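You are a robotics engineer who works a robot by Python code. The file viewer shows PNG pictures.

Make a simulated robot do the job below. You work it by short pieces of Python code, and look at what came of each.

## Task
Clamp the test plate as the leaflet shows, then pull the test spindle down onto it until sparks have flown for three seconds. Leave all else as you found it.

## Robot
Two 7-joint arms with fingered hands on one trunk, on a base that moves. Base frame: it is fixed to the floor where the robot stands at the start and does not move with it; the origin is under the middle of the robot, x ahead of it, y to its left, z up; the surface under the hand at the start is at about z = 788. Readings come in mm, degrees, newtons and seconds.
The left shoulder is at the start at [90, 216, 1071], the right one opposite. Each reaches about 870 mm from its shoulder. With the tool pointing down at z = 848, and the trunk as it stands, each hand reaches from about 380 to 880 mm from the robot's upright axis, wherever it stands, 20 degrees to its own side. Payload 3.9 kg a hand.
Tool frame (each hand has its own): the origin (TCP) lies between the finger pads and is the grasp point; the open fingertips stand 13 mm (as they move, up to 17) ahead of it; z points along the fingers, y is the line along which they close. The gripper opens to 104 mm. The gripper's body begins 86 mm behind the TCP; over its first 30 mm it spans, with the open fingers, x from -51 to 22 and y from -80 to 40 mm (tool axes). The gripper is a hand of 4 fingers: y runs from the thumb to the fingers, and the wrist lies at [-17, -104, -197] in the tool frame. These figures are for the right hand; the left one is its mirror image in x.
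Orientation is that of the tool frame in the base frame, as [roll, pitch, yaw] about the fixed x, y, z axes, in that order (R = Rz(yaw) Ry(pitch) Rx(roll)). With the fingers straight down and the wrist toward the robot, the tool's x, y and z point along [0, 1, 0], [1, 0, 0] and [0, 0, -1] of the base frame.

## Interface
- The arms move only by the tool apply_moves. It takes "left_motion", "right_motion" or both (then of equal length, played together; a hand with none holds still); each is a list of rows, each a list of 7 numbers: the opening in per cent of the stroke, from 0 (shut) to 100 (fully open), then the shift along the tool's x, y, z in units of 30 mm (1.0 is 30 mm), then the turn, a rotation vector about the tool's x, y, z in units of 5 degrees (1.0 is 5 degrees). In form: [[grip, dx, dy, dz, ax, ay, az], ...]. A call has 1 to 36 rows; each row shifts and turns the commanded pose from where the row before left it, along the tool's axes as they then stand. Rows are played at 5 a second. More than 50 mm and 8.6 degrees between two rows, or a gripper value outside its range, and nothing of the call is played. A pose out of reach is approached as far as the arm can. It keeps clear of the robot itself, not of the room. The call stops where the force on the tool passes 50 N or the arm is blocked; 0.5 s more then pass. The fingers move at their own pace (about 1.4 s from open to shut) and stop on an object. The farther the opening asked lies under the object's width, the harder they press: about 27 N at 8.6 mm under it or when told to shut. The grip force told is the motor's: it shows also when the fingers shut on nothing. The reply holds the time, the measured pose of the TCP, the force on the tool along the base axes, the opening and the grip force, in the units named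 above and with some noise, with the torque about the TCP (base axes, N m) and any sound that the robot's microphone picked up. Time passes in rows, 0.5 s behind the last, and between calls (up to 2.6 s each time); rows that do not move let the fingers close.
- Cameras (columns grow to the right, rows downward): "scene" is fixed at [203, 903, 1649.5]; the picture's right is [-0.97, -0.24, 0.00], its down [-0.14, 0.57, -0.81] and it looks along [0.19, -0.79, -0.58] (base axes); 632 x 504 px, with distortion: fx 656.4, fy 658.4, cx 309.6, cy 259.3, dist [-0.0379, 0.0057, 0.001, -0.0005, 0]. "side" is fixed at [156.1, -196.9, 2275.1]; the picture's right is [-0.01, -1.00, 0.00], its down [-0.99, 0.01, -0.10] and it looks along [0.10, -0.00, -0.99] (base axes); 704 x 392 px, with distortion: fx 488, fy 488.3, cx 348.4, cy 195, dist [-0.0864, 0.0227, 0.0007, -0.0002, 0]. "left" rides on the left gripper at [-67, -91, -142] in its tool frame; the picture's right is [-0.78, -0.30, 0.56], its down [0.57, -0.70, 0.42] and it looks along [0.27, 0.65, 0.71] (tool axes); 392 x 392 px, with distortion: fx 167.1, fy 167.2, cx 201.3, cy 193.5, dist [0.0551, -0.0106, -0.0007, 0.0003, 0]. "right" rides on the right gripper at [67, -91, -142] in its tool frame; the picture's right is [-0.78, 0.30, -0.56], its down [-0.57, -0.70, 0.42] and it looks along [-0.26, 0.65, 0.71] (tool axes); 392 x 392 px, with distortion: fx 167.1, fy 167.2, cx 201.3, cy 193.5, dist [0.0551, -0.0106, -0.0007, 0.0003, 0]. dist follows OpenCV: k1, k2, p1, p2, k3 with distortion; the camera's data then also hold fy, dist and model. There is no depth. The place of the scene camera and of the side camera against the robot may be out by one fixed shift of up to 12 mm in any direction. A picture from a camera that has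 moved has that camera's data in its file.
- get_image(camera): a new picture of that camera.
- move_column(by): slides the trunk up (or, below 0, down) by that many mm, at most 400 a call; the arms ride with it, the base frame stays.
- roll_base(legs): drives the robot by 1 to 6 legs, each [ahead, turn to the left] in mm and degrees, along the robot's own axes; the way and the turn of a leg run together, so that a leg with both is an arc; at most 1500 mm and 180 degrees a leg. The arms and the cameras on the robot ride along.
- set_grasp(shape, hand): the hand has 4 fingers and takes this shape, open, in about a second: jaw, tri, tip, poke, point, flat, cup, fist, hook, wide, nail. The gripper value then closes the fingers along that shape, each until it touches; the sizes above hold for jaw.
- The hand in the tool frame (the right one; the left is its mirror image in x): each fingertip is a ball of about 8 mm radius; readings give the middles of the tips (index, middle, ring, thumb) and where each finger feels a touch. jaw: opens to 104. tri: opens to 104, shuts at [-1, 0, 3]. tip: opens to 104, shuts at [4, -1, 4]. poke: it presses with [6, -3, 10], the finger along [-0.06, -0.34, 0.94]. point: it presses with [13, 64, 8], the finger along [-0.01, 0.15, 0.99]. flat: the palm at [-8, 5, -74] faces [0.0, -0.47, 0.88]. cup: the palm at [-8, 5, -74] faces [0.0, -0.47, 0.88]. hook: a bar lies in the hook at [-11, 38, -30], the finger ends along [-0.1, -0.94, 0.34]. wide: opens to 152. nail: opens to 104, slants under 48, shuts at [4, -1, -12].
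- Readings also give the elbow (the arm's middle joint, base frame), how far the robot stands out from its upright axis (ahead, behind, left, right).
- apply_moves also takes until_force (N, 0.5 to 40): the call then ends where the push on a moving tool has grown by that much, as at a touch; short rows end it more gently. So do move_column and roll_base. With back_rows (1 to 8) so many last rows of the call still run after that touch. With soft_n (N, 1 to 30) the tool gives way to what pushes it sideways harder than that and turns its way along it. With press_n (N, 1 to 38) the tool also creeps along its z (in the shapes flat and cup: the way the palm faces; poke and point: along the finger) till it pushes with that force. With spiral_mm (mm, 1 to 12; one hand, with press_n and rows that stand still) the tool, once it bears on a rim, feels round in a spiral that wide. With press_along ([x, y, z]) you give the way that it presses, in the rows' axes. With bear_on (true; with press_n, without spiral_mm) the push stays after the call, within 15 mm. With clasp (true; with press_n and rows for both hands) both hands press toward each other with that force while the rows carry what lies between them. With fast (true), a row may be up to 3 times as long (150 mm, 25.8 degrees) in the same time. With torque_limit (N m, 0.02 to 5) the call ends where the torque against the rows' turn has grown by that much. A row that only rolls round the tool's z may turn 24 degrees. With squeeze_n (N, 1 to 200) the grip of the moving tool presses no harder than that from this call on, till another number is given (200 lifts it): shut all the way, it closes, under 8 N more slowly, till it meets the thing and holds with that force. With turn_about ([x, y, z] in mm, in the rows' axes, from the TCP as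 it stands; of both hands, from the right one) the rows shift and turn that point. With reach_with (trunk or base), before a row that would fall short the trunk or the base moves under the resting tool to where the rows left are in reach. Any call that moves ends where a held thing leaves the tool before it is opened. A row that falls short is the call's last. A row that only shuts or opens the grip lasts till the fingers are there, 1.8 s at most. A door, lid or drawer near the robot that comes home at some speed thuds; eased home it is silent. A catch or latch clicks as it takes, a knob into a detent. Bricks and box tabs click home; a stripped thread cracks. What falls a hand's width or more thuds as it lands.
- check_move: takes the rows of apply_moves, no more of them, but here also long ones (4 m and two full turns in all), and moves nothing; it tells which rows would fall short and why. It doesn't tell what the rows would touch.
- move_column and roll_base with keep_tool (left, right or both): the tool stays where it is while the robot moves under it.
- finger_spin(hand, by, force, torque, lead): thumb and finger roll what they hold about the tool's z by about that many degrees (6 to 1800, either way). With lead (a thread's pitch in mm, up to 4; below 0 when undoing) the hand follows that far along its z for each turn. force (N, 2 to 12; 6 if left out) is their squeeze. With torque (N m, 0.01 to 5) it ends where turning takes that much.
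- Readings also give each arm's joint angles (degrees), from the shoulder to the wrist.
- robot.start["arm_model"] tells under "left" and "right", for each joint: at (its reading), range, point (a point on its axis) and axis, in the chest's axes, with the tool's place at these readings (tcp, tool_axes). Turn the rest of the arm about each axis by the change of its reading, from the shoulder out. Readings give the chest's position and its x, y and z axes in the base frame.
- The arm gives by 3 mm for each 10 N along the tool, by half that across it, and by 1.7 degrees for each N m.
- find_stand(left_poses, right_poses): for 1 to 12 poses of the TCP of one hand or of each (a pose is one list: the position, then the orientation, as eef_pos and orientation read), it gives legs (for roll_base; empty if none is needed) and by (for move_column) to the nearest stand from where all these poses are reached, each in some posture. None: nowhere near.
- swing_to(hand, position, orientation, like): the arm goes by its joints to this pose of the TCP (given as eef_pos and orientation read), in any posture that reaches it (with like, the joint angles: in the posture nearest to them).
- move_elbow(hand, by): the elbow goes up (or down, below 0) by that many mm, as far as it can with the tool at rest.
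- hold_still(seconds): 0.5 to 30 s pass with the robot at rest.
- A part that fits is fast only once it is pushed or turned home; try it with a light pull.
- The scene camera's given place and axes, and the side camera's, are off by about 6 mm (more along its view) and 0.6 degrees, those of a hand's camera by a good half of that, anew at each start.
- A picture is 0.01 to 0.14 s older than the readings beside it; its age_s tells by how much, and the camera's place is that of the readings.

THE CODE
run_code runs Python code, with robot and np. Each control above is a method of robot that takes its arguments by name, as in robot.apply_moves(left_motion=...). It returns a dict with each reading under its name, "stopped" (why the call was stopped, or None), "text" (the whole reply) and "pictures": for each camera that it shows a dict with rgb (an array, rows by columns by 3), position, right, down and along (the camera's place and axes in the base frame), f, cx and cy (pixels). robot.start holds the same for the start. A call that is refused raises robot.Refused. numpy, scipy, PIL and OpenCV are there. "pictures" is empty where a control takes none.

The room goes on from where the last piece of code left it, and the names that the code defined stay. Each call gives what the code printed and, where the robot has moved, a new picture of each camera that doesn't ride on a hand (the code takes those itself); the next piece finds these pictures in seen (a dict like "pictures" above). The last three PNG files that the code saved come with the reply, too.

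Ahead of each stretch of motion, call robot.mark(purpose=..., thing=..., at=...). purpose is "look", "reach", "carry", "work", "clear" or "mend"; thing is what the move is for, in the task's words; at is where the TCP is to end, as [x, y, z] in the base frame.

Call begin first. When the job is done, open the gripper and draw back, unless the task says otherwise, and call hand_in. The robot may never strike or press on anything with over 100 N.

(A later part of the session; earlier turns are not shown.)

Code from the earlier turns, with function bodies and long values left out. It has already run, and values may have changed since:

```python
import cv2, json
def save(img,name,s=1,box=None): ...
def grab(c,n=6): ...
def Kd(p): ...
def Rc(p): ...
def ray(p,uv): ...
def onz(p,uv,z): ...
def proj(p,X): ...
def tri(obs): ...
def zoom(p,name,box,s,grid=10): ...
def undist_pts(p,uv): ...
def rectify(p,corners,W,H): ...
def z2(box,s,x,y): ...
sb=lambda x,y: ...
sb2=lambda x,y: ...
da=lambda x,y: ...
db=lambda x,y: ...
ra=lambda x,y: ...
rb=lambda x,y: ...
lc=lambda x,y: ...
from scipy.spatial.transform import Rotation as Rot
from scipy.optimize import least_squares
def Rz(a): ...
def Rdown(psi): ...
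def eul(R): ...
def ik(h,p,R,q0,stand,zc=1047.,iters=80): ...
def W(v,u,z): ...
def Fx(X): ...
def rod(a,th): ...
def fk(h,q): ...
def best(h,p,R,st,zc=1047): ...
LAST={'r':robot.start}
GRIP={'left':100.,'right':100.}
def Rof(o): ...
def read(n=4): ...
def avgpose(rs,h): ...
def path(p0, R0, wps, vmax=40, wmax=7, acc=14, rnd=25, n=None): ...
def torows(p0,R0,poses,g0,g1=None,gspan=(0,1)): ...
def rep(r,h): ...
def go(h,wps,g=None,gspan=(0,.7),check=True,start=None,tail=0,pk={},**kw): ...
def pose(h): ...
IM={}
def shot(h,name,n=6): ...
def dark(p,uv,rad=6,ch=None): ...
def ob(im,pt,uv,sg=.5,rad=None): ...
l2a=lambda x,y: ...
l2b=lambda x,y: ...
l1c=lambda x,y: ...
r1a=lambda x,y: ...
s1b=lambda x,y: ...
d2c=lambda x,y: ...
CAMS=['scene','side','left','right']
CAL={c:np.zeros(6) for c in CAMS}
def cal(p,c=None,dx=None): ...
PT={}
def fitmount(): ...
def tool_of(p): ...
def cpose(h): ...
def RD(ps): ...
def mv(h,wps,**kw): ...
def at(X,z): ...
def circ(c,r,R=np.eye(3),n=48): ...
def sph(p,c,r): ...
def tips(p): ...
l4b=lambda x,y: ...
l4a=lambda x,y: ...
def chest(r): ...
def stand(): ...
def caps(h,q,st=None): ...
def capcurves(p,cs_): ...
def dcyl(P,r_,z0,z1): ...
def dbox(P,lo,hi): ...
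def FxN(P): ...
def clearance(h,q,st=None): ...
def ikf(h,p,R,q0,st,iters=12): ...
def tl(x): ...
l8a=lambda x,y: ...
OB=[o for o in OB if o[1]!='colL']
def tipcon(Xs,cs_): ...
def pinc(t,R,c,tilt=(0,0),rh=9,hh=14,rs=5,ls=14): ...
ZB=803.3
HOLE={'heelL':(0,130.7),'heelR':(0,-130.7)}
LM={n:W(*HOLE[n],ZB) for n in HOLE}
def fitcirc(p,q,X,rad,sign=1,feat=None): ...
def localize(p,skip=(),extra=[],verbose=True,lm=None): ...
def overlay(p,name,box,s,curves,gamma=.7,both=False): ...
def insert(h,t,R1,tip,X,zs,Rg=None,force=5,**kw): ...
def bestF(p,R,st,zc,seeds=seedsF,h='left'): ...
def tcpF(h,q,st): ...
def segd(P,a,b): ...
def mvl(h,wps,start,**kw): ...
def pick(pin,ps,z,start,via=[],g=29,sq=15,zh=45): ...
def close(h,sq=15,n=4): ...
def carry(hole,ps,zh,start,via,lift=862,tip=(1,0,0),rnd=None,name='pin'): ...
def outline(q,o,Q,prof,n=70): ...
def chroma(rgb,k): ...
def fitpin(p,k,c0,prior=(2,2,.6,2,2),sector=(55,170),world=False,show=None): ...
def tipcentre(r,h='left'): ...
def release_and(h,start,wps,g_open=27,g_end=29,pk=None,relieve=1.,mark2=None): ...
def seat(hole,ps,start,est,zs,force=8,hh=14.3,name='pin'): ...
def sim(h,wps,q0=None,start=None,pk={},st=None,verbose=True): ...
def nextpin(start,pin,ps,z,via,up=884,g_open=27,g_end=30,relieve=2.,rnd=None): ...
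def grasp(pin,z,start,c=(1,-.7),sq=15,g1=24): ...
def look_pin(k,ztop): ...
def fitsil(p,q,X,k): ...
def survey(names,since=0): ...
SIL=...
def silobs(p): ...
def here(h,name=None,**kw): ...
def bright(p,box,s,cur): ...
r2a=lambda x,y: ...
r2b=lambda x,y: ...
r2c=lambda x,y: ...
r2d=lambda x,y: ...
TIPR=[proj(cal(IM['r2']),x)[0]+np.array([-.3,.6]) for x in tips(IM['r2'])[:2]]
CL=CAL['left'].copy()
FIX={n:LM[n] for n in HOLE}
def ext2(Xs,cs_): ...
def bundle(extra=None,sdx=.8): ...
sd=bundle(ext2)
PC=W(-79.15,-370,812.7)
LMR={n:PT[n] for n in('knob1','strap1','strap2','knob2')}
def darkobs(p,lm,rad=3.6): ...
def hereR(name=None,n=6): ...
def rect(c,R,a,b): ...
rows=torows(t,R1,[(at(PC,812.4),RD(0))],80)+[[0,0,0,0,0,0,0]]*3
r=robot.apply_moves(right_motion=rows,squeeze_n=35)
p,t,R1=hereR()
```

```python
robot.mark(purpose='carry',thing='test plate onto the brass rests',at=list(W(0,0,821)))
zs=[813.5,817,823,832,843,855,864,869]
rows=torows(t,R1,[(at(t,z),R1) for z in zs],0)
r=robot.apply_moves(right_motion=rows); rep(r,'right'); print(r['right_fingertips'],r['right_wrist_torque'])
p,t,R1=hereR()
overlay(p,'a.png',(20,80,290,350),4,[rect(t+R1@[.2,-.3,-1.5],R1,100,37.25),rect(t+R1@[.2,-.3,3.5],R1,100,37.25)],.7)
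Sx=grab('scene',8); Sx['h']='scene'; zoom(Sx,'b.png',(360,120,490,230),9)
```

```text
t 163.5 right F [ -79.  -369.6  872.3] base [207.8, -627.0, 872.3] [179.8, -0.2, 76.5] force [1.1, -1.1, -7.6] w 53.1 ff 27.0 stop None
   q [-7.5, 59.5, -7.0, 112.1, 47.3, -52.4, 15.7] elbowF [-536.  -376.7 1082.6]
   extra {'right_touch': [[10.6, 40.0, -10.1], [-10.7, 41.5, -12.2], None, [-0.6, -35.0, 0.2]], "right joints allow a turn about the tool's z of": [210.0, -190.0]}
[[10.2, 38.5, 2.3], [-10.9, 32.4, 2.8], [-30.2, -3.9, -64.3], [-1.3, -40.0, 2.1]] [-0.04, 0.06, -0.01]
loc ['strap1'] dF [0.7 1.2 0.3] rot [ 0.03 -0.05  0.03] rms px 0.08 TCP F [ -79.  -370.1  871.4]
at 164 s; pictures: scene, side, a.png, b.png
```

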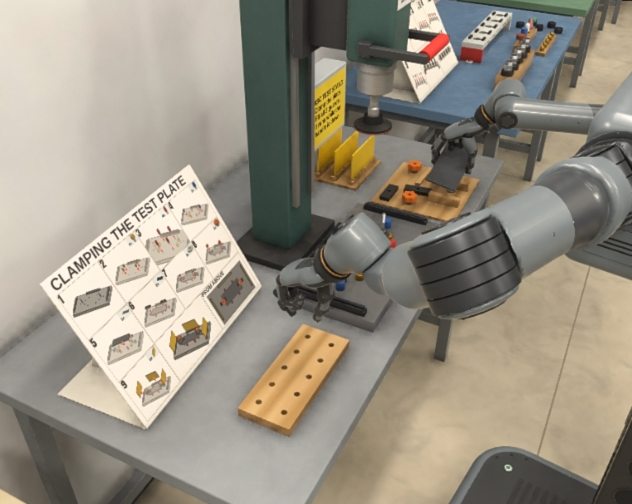

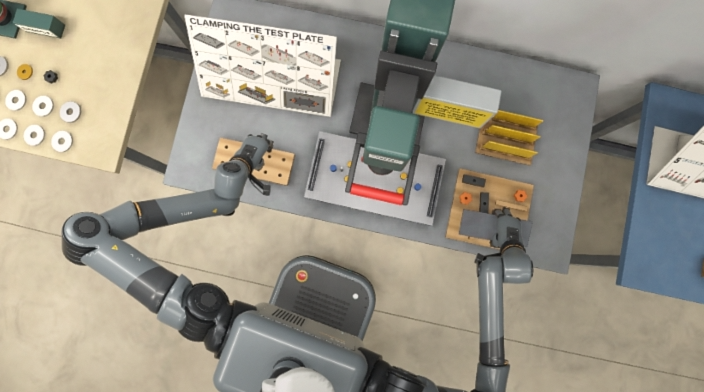

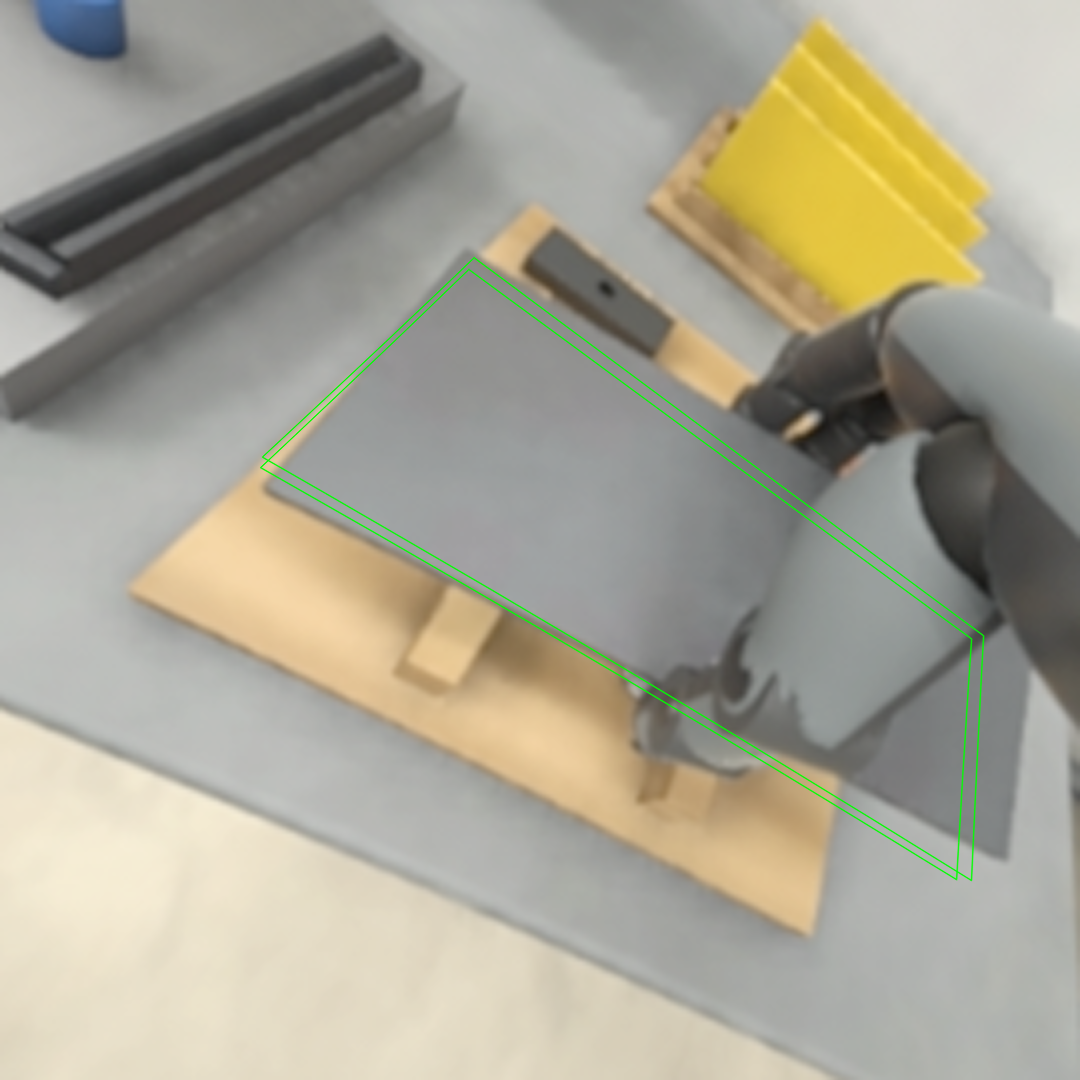

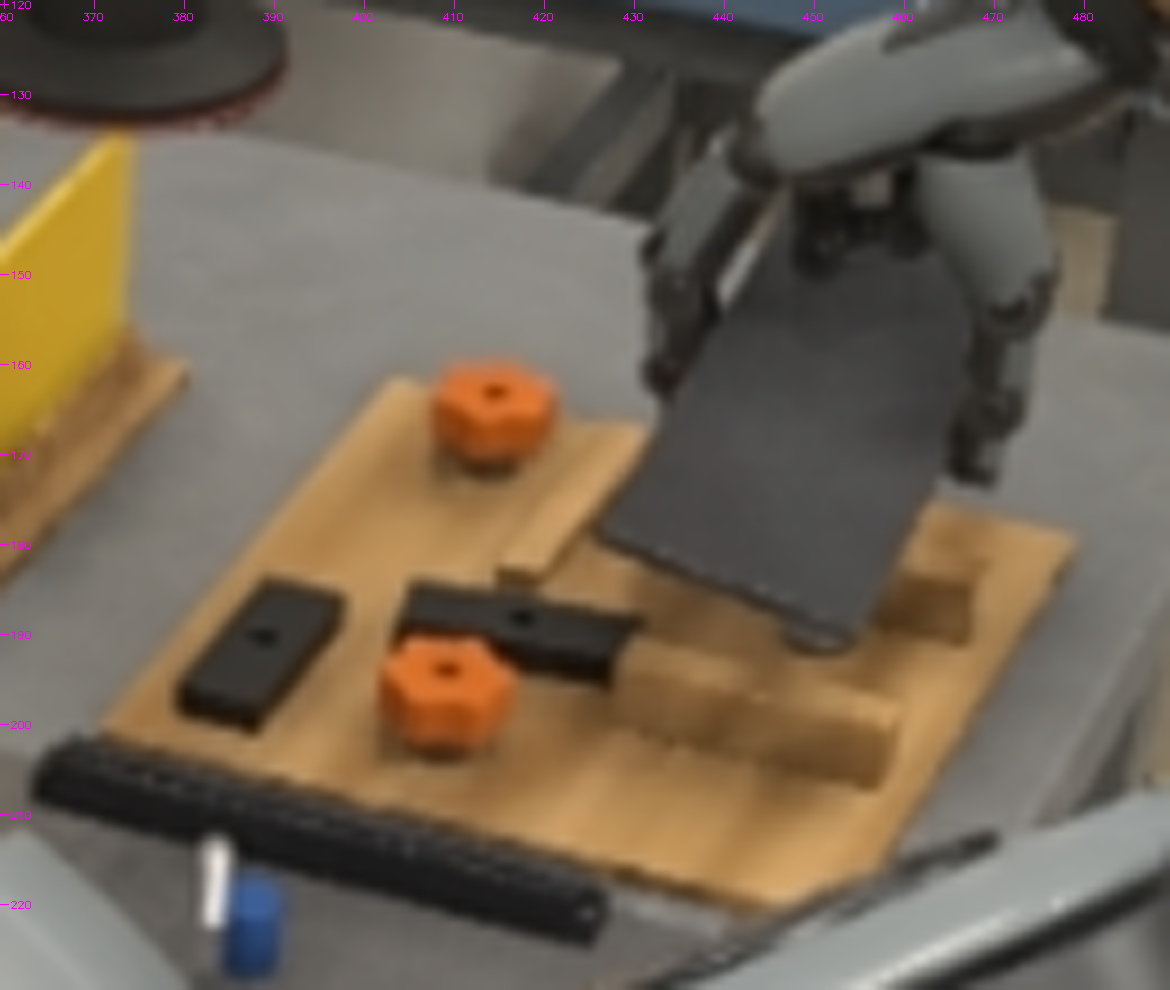

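```python
def edgefit(views,model,x0,prior,wins=(6,3,2),verbose=True):
    """views: list of (p,q,mask(uv)->bool); model(x)-> list of (A,B,views idx) 3D segments"""
    x=np.array(x0,float); G=[cv2.GaussianBlur(v[0]['rgb'].astype(np.float32),(0,0),.5) for v in views]
    for w in wins:
        E=[]
        for si,(A,B,vi,n_) in enumerate(model(x)):
            for k in vi:
                p,q,mask=views[k]; s_=np.linspace(.06,.94,n_); X=A+s_[:,None]*(B-A); uv=proj(q,X); tn=proj(q,X+(B-A)*.01)-uv; tn/=np.linalg.norm(tn,axis=1)[:,None]; nr=np.c_[-tn[:,1],tn[:,0]]
                ts=np.arange(-w,w+.01,.125); pts=uv[:,None]+nr[:,None]*ts[None,:,None]
                f=lambda P_: cv2.remap(G[k],P_[...,0].astype(np.float32),P_[...,1].astype(np.float32),cv2.INTER_CUBIC)
                gr=np.linalg.norm(f(pts+.6*nr[:,None])-f(pts-.6*nr[:,None]),axis=2); m=gr.max(1); kk=gr.argmax(1)
                H,Wd=G[k].shape[:2]; ok=(m>7)&(kk>0)&(kk<len(ts)-1)&(uv.min(1)>3)&(uv[:,0]<Wd-4)&(uv[:,1]<H-4)&(mask(uv) if mask else True)
                wt=np.clip(gr-.75*m[:,None],0,None)*(np.abs(ts[None]-ts[kk][:,None])<1.2); e=(wt*ts).sum(1)/(wt.sum(1)+1e-9)
                if ok.any(): E.append((si,k,s_[ok],(uv+nr*e[:,None])[ok],nr[ok]))
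        def res(x,det=False):
            M=model(x); out=[((proj(views[k][1],M[si][0]+s_[:,None]*(M[si][1]-M[si][0]))-e)*nr).sum(1)/.4 for si,k,s_,e,nr in E]
            return out if det else np.concatenate(out+[(x-x0)/prior])
        s=least_squares(res,x,loss='cauchy',f_scale=1.); x=s.x
    if verbose: print('fit',np.array2string(x,precision=2),'sd',np.array2string(np.sqrt(np.diag(np.linalg.pinv(s.jac.T@s.jac))),precision=2),[(e[0],e[1],len(o),round(float(np.median(o))*.4,2)) for e,o in zip(E,res(x,True))])
    return x
from matplotlib.path import Path as MPath
```

```text
Traceback (most recent call last):
  File "code79", line 22, in <module>
    from matplotlib.path import Path as MPath
ModuleNotFoundError: No module named 'matplotlib'
at 164 s; pictures: none, as the robot has not moved
```

```python
HANDR=np.array([(195,180),(215,160),(250,146),(300,165),(392,190),(392,392),(300,300),(270,237),(243,262),(240,275),(205,280),(172,275),(174,245),(198,228),(215,205),(200,198)],np.float32)
def notin(poly): return lambda uv: np.array([cv2.pointPolygonTest(poly,(float(a),float(b)),False)<0 for a,b in uv])
PL=[100.,37.25]
def platepose(t,R,x):
    return t+R@x[:3],R@Rot.from_rotvec(np.radians(x[3:6])).as_matrix()
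def platemodel(t,R,vi=[0],svi=[]):
    def m(x):
        c,Q=platepose(t,R,x); a,b=PL; P_=lambda i,j,k=0:c+Q@[i*a,j*b,k]
        return [(P_(1,1),P_(-1,1),vi+svi,30),(P_(1,-1),P_(1,1),vi+svi,14),(P_(-1,-1),P_(-1,1),vi,14),(P_(1,-1,5),P_(-1,-1,5),vi,30)]
    return m
cor={(1,1):z2((20,80),4,467,247),(1,-1):z2((20,80),4,264,484),(-1,-1):z2((20,80),4,1009,859)}
corS={(1,1):z2((360,120),9,597,533),(1,-1):z2((360,120),9,857,637)}
q=p['loc'][0]; qs=cal(Sx)
def res(x):
    c,Q=platepose(t,R1,x)
    return np.concatenate([proj(q,c+Q@[i*100,j*37.25,0])[0]-uv for (i,j),uv in cor.items()]+[proj(qs,c+Q@[i*100,j*37.25,0])[0]-uv for (i,j),uv in corS.items()]+[x/50])
s=least_squares(res,np.zeros(6)); print(s.x,s.fun)
xp=edgefit([(p,q,notin(HANDR))],platemodel(t,R1),s.x,[3,3,3,3,3,3],wins=(2.5,2))
c,Q=platepose(t,R1,xp)
overlay(p,'a.png',(60,120,300,320),5,[rect(c,Q,*PL),rect(c+Q[:,2]*5,Q,*PL)],.7)
overlay(Sx,'b.png',(410,130,490,210),9,[rect(c,Q,*PL)]+[sph(qs,t+R1@np.array(f),7.2) for f in LAST['r']['right_fingertips']],.7,True)
```

```text
[  1.7   1.6  -8.8 -11.6  -6.8  -2.1] [-0.4  0.2  0.1  0.  -0.   0.1 -0.1 -0.4 -0.5 -0.3  0.   0.  -0.2 -0.2 -0.1 -0. ]
fit [  0.34   0.16 -10.08 -10.59  -4.51  -2.75] sd [0.34 0.2  0.38 0.71 0.47 0.15] [(0, 0, 10, 0.03), (1, 0, 14, -0.03), (2, 0, 9, 0.03), (3, 0, 18, -0.02)]
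at 164 s; pictures: a.png, b.png
```

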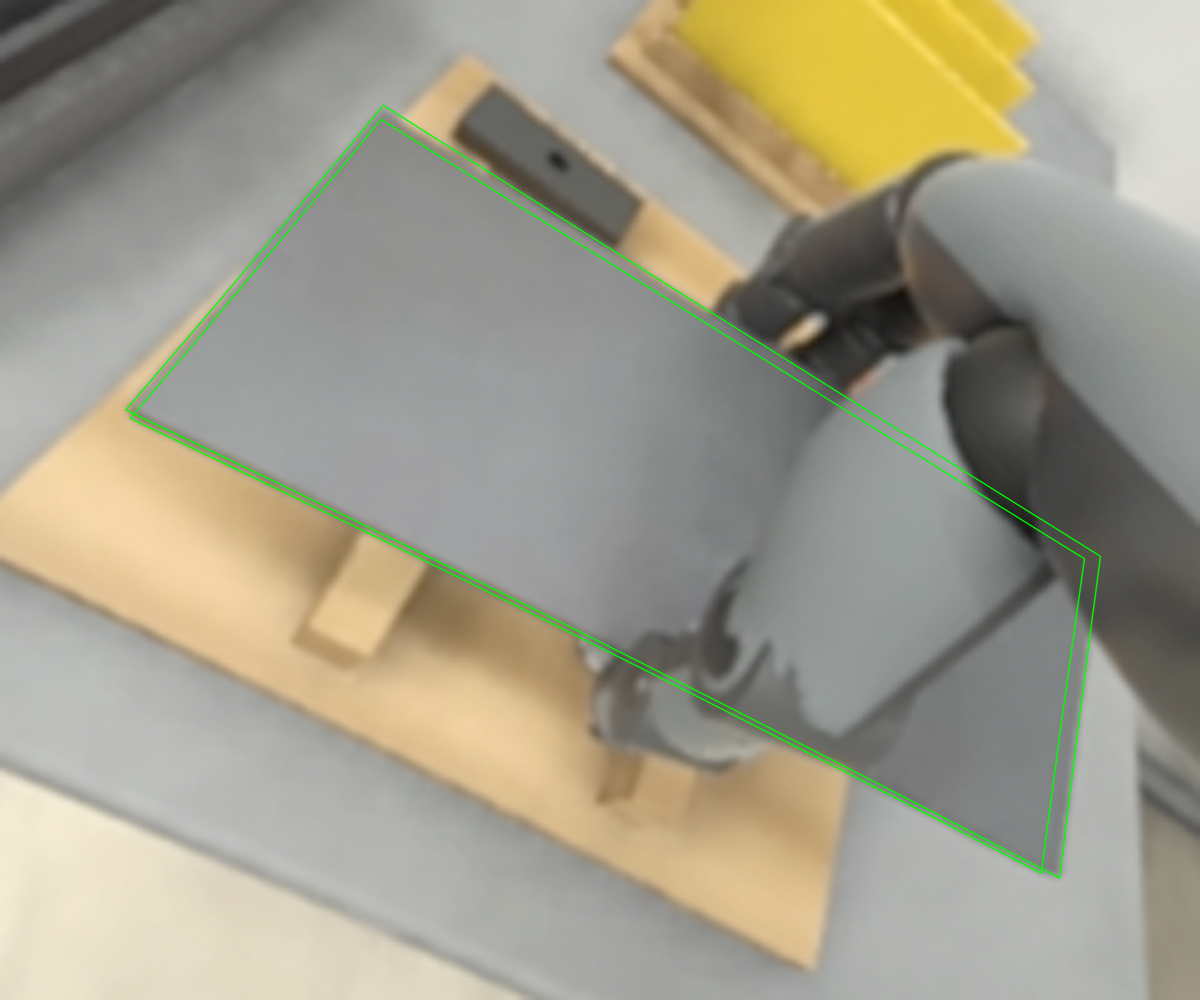

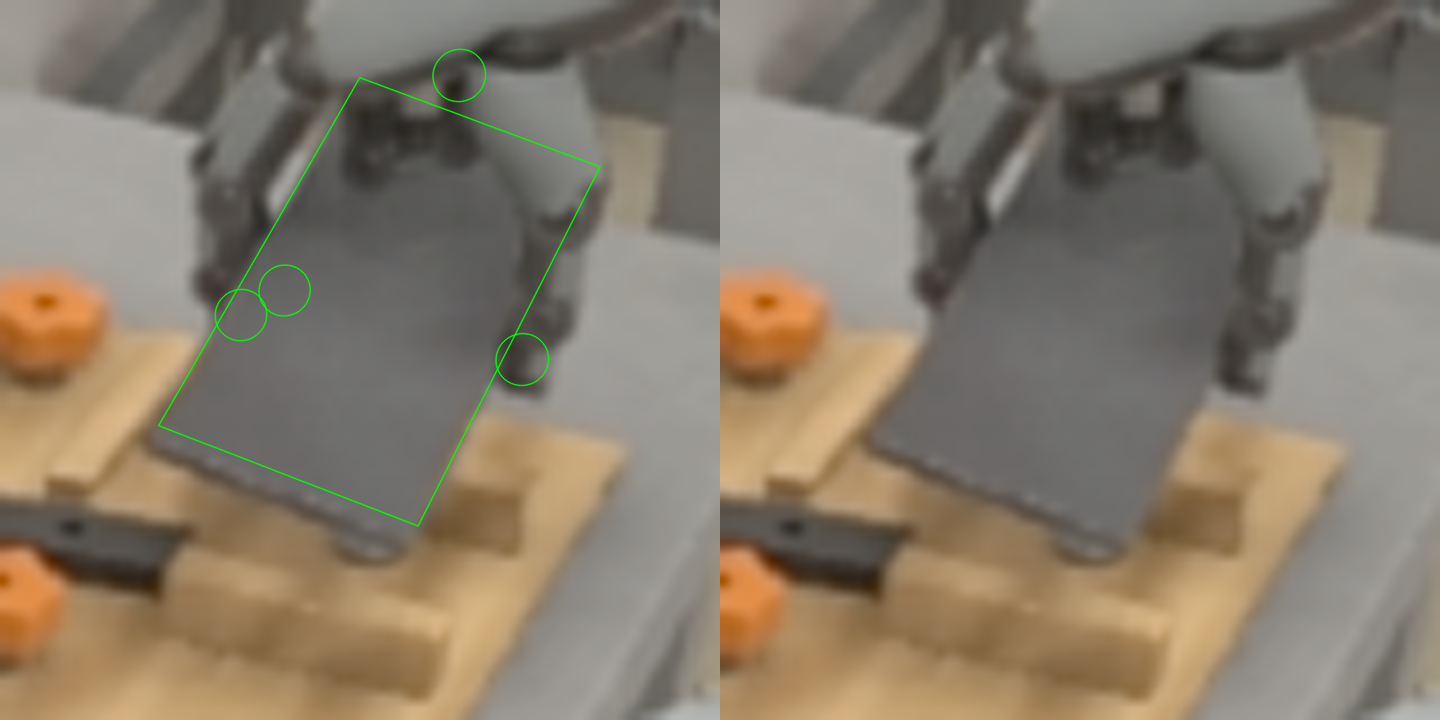

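```python
def platemodel(t,R,sc=True):
    def m(x):
        c,Q=platepose(t,R,x); a,b=PL; a+=x[6]; th=5+x[7]; P_=lambda i,j,k=0:c+Q@[i*a,j*b,k]
        o=[(P_(1,1),P_(-1,1),[0],30),(P_(1,-1),P_(1,1),[0],14),(P_(-1,-1),P_(-1,1),[0],14),(P_(1,-1,th),P_(-1,-1,th),[0],30)]
        if sc: o+=[(P_(1,1),P_(.45,1),[1],10),(P_(1,1,th),P_(1,-.3,th),[1],10),(P_(1,-1),P_(.35,-1),[1],10)]
        return o
    return m
xp=edgefit([(p,q,notin(HANDR)),(Sx,qs,None)],platemodel(t,R1),np.r_[s.x,0,0],[3,3,3,3,3,3,.5,.7],wins=(2,1.5))
c,Q=platepose(t,R1,xp)
overlay(p,'a.png',(60,120,300,320),5,[rect(c,Q,*PL),rect(c+Q[:,2]*5,Q,*PL)],.7)
overlay(Sx,'b.png',(410,130,490,210),9,[rect(c,Q,*PL),rect(c+Q[:,2]*5,Q,*PL)],.7,True)
for f in LAST['r']['right_fingertips']: print(Q.T@(t+R1@np.array(f)-c))
```

```text
fit [  1.12   0.9   -9.41 -11.13  -5.51  -2.52  -0.1    3.36] sd [0.63 0.25 0.42 0.65 0.48 0.15 0.49 0.84] [(0, 0, 10, 0.01), (1, 0, 14, -0.04), (2, 0, 9, 0.0), (3, 0, 12, 0.01), (4, 1, 9, 0.33), (5, 1, 8, -0.06), (6, 1, 10, -0.57)]
[ 8.9 35.1 17.9]
[-11.8  27.9  19.2]
[-36.5   4.1 -51.7]
[  0.1 -42.4   3.5]
at 164 s; pictures: a.png, b.png
```

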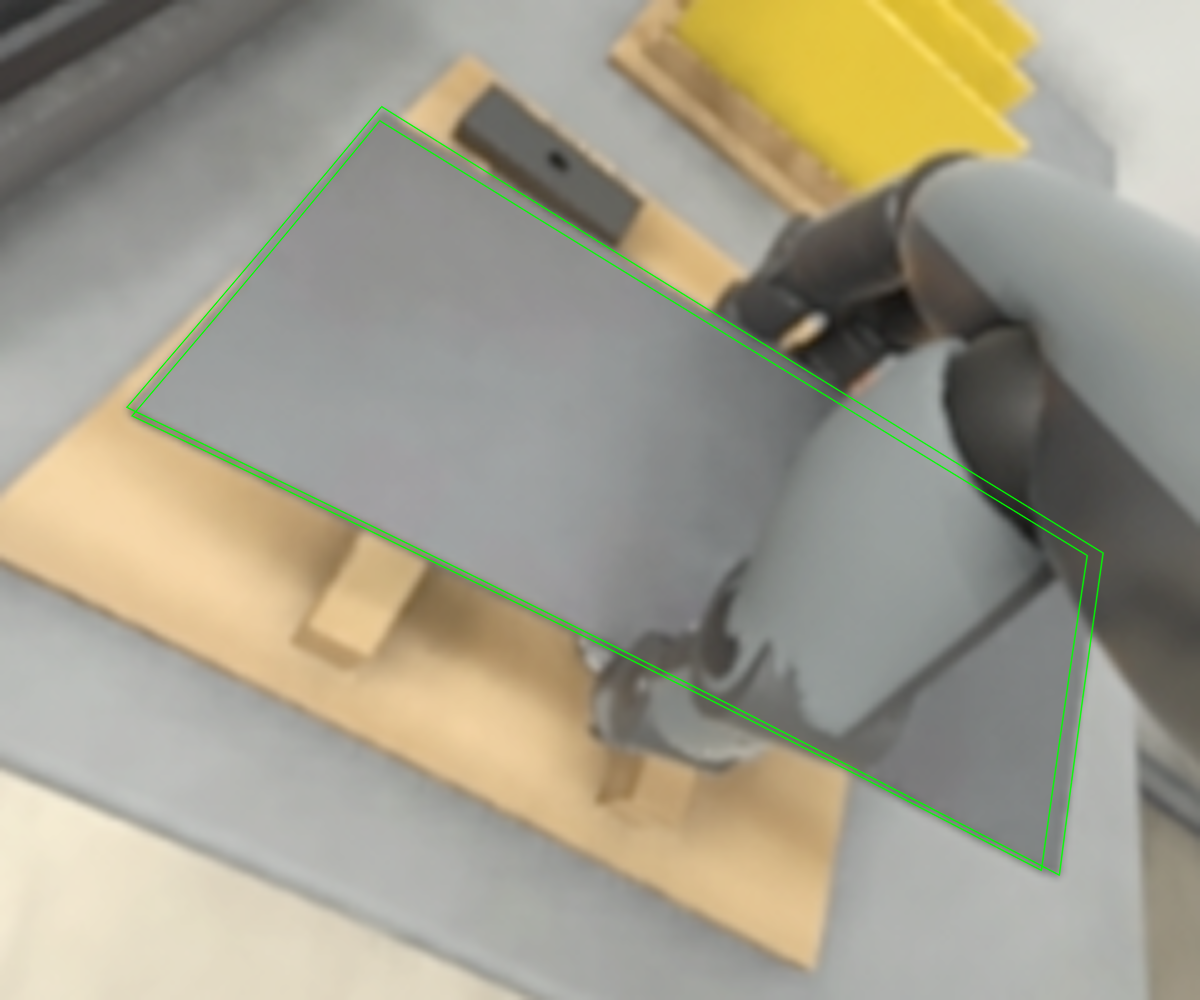

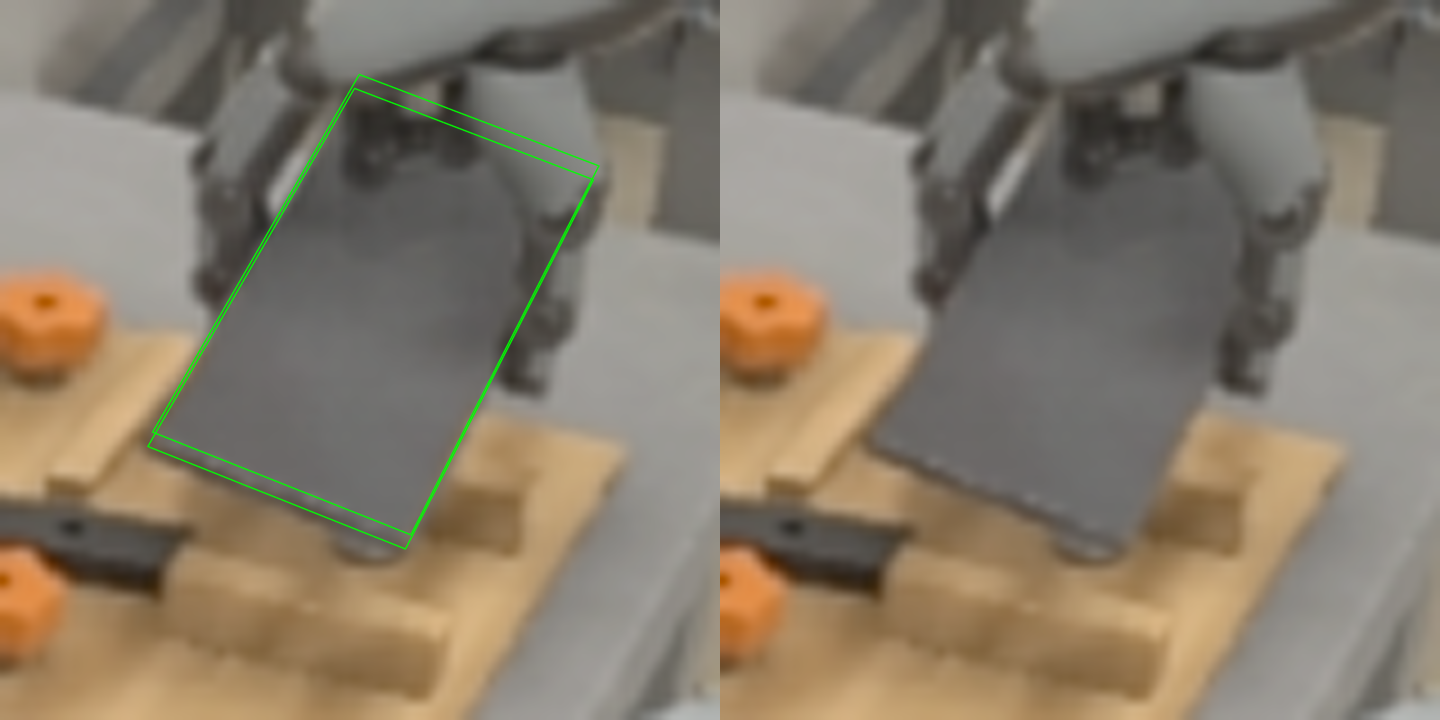

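```python
xh=np.array([1.5,1.3,-9.0,-11.4,-6.5,-2.4])
def toolfor(xh,c,tilt=7.5,yaw=0):
    Qd=RD(yaw)@Rot.from_rotvec(np.radians([-tilt,0,0])).as_matrix(); Qh=Rot.from_rotvec(np.radians(xh[3:6])).as_matrix(); R=Qd@Qh.T
    return np.array(c)-R@xh[:3],R
wps=[toolfor(xh,W(-15,-240,885)),toolfor(xh,W(0,-100,885)),toolfor(xh,W(0,0,872))]
print([Fx(w[0]) for w in wps]); pk=dict(acc=5,vmax=28,rnd=[50,30])
sim('right',wps,start=(t,R1),pk=pk)
r=go('right',wps,start=(t,R1),pk=pk); print(r['right_fingertips'],clearance('right',r['right_joint angles']))
p,t,R1=hereR(); Sx=grab('scene',8); Sx['h']='scene'; pl_=here('left')[0]
c,Q=platepose(t,R1,xh); STUD=[circ(W(0,u,z),4) for u in(105.1,-105.1) for z in (854.5,830,803.3)]
overlay(p,'a.png',(40,100,320,340),4,[rect(c,Q,*PL),rect(c+Q[:,2]*5,Q,*PL)]+STUD,.7)
Dx=grab('side',8); Dx['h']='side'; zoom(Dx,'b.png',(435,160,555,265),9); save(pl_,'c.png',3)
```

```text
[array([ -16.9, -240.4,  876. ]), array([  -1.9, -100.4,  876. ]), array([ -1.9,  -0.4, 863. ])]
clear (31, 'disc') at [ -1.9  -0.4 863. ] end (31, 'disc') ikerr 0.0 min|q6| 53 maxdq 4 margin 32 [ 24.   24.4 -46.1 105.4  12.8 -76.   53.5]
t 167.7 right F [ -0.7  -2.5 864.3] base [369.7, -288.3, 864.3] [-176.1, -6.5, 74.4] force [-0.1, -0.1, -6.9] w 52.8 ff 26.7 stop None
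   q [23.2, 23.7, -45.0, 105.7, 12.2, -76.3, 52.4] elbowF [-371.4 -239.7  995.5]
   extra {'right_touch': [[10.7, 40.5, -10.3], [-10.9, 40.8, -12.2], None, [-0.4, -35.5, -0.5]], "right joints allow a turn about the tool's z of": [70.0, -220.0]}
[[10.2, 38.5, 2.3], [-11.2, 32.0, 3.6], [-30.2, -3.9, -64.3], [0.3, -39.3, 2.9]] (31, 'disc')
loc ['s_pinLf', 's_pinRf'] dF [ 1.4  0.1 -1.2] rot [ 0.   -0.04  0.11] rms px 0.22 TCP F [ -1.6  -1.8 863.4]
loc ['rk_b5', 'rk_f4', 'rk_b2', 'rk_f1', 'rk_f5', 'rk_b4', 'rk_f3', 'rk_b1', 'rk_f2'] dF [-0.6  0.6 -1. ] rot [-0.   -0.02 -0.11] rms px 0.13 TCP F [-23.6 329.  901.5]
at 168 s; pictures: scene, side, a.png, b.png, c.png
```

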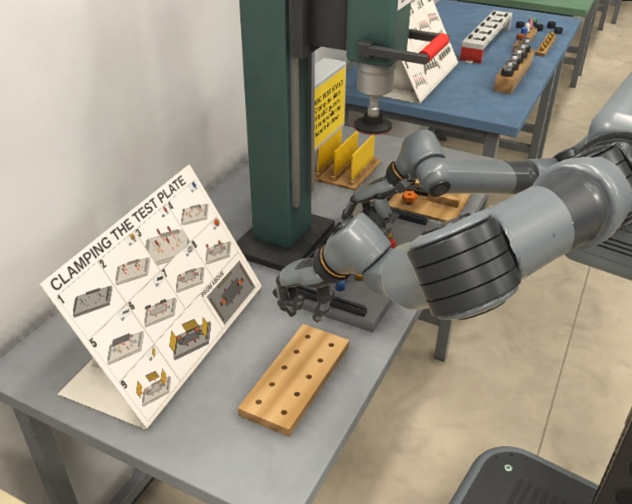

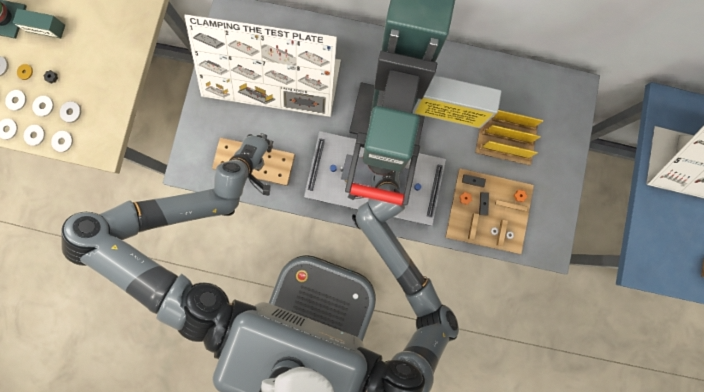

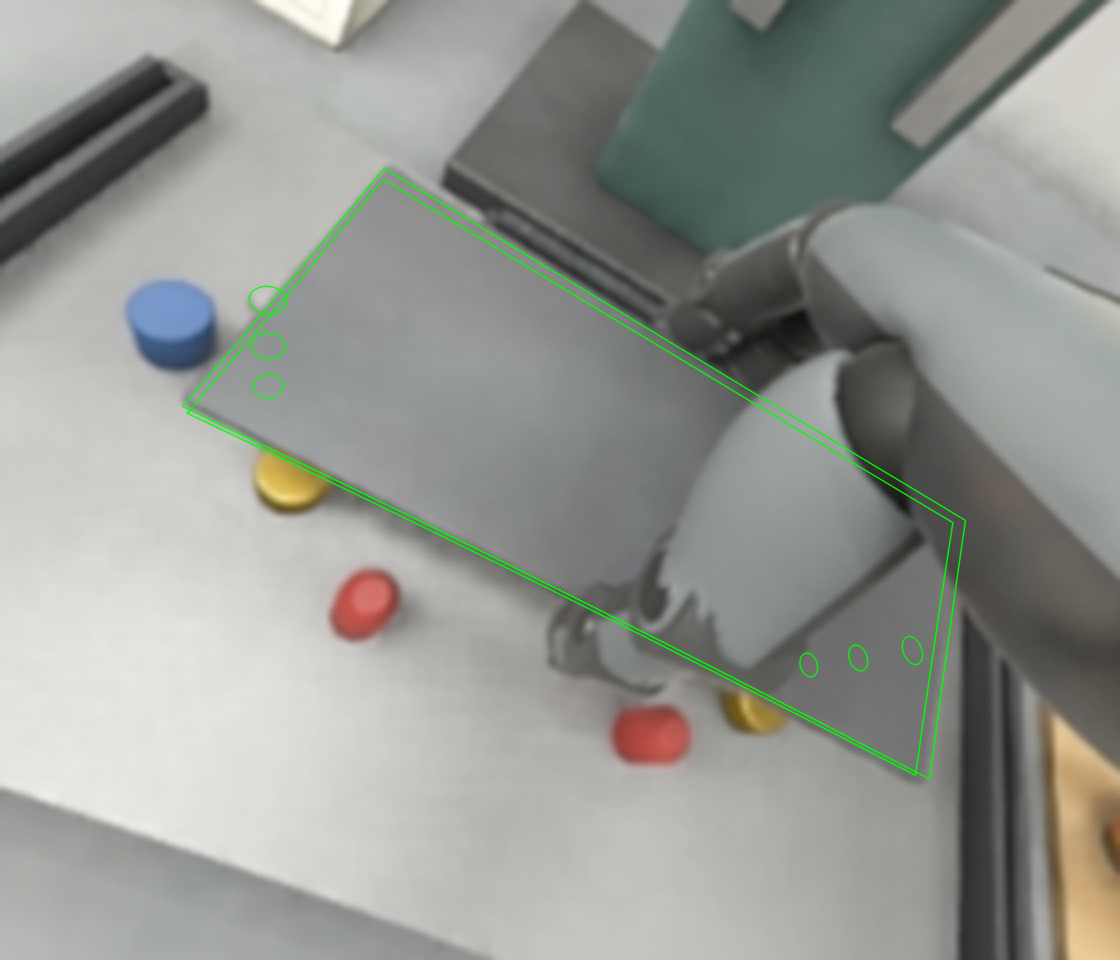

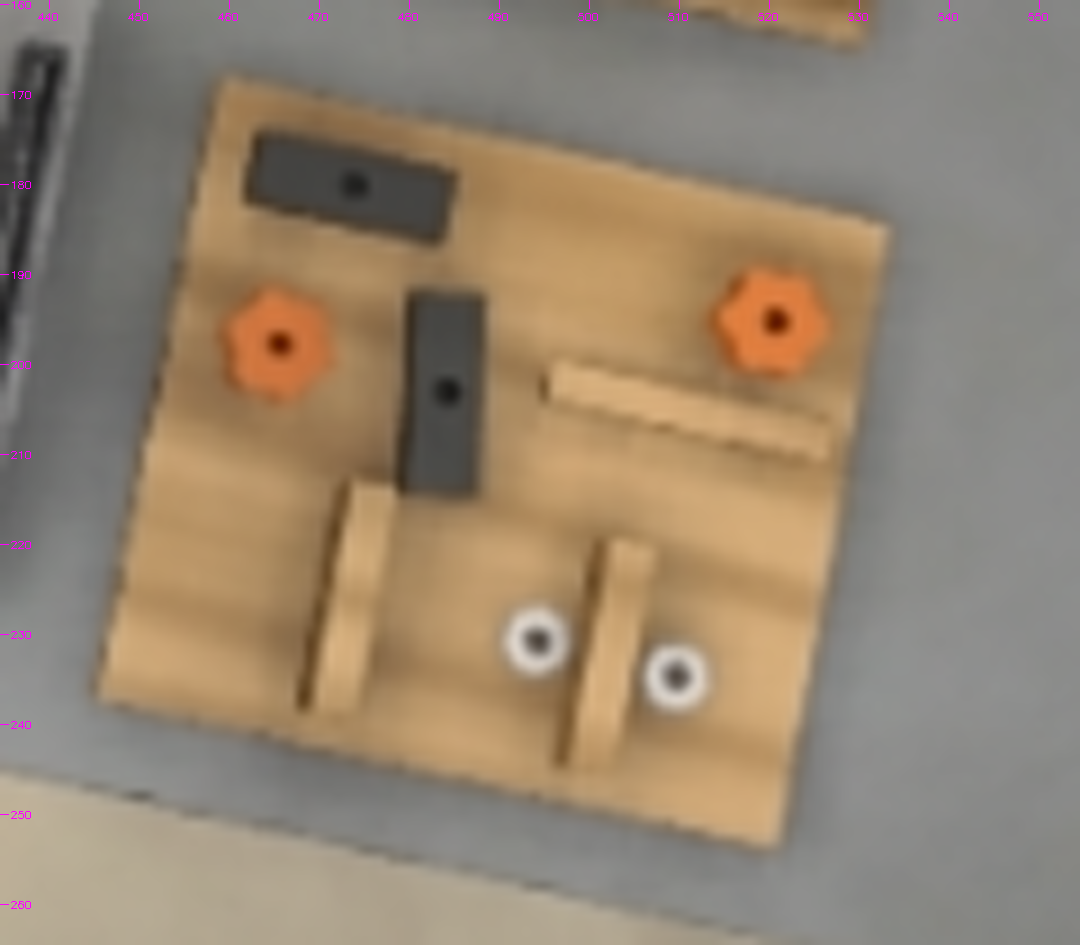

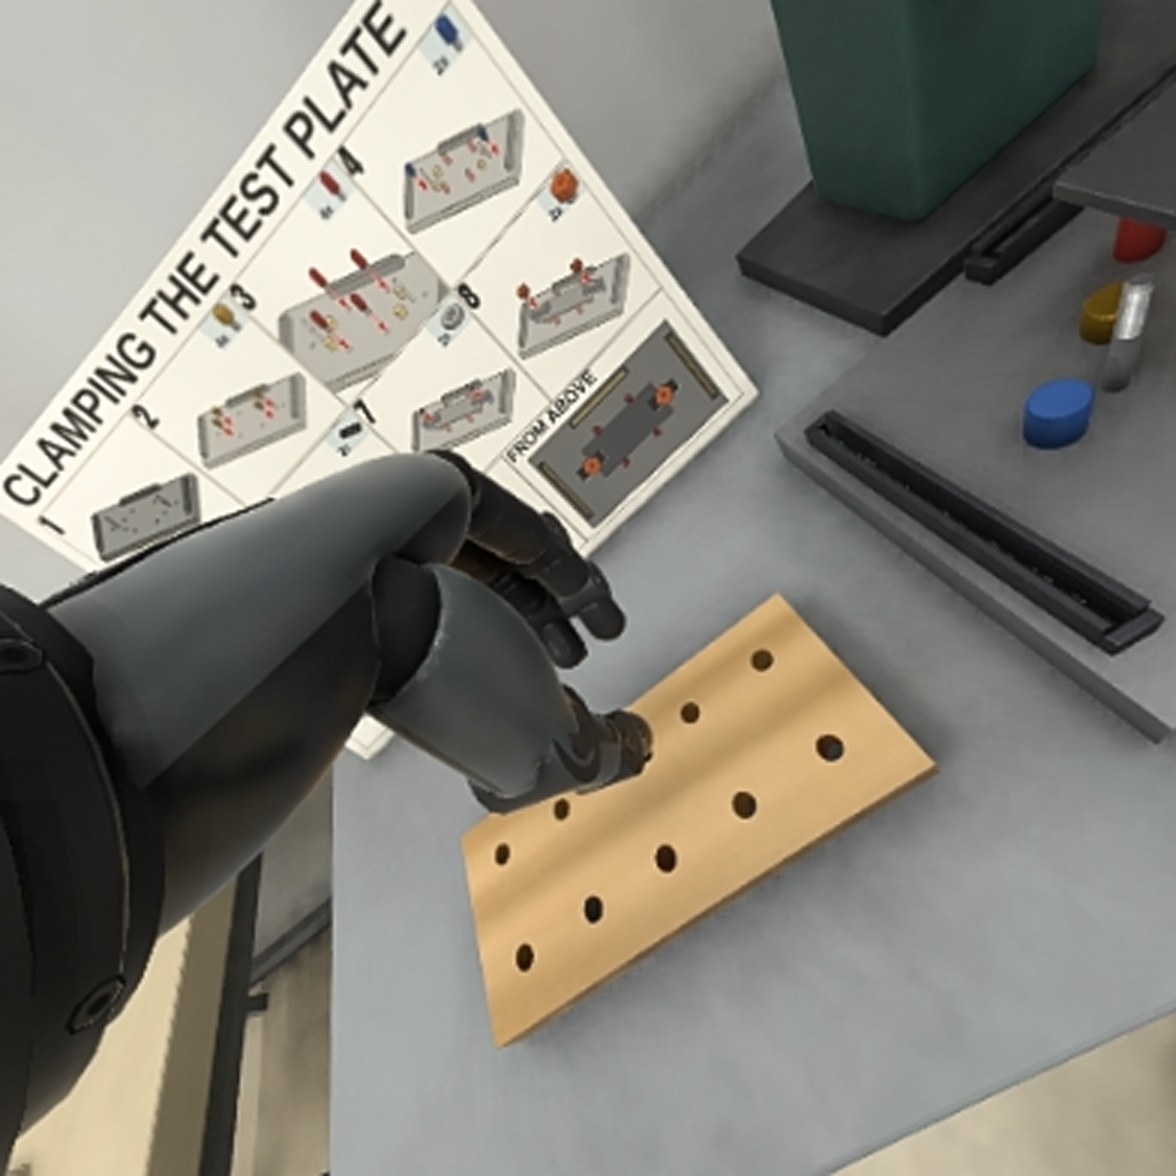

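```python
SIL['heelL']=(W(.1,130.7+.7,ZB+19.3),'b')
z,t,R1=localize(p,skip=set(LM),extra=silobs(p)); 
ex=silobs(pl_); print([e[0] for e in ex])
ex+=[('baseLb',PT['baseLb'],np.array(z2((0,0),3,777,435)),.6)]
zl,_,_=localize(pl_,skip=set(HOLE),extra=ex,lm={n:LM[n] for n in('rk_b5','rk_f5','rk_f4','rk_b4')})
def platemodel(t,R):
    def m(x):
        c,Q=platepose(t,R,x); a,b=PL; a+=x[6]; th=5.5+x[7]; P_=lambda i,j,k=0:c+Q@[i*a,j*b,k]
        return [(P_(1,1),P_(-1,1),[0],30),(P_(1,-1),P_(1,1),[0],14),(P_(-1,-1),P_(-1,-.2),[0],8),(P_(1,-1,th),P_(-1,-1,th),[0],30),(P_(1,1),P_(.2,1),[1],14),(P_(1,1,th),P_(1,-.2,th),[1],14)]
    return m
xp=edgefit([(p,z,notin(HANDR)),(pl_,zl,None)],platemodel(t,R1),np.r_[xh,0,0],[3,3,3,3,3,3,.4,.5],wins=(3.5,2,1.5))
c,Q=platepose(t,R1,xp); th=5.5+xp[7]
print('centre',Fx(c),[Fx(c+Q@[i*100,j*37.25,th]) for i,j in((1,1),(1,-1),(-1,1),(-1,-1))])
cur=[rect(c,Q,*PL),rect(c+Q[:,2]*th,Q,*PL)]+STUD+[circ(at(SIL['heelL'][0],ZB+19.3),9)]
overlay(p,'a.png',(60,120,160,270),7,cur,.7,True); overlay(pl_,'b.png',(330,30,392,160),8,cur,.7,True)
```

```text
loc ['s_pinLf', 's_pinRf', 's_heelL'] dF [ 1.6 -0.3 -2.1] rot [-0.07 -0.03 -0.03] rms px 0.22 TCP F [ -1.4  -2.2 862.5]
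['s_heelL']
loc ['rk_b5', 'rk_f5', 'rk_f4', 'rk_b4', 's_heelL', 'baseLb'] dF [-0.4  0.7 -1.5] rot [-0.01 -0.02  0.03] rms px 0.33 TCP F [-23.4 329.2 901.1]
fit [  2.16   1.59  -8.81 -10.79  -6.15  -1.    -0.1    0.3 ] sd [0.51 0.23 0.38 0.6  0.38 0.15 0.41 0.6 ] [(0, 0, 8, 0.14), (1, 0, 12, 0.0), (2, 0, 8, 0.01), (3, 0, 18, -0.05), (4, 1, 5, -0.22), (5, 1, 12, 0.02)]
centre [  0.8  -1.1 871.3] [array([ 40.9,  97.9, 870.8]), array([-33. ,  99.8, 861.9]), array([  36. , -102. ,  869.3]), array([ -37.9, -100.1,  860.3])]
at 168 s; pictures: a.png, b.png
```

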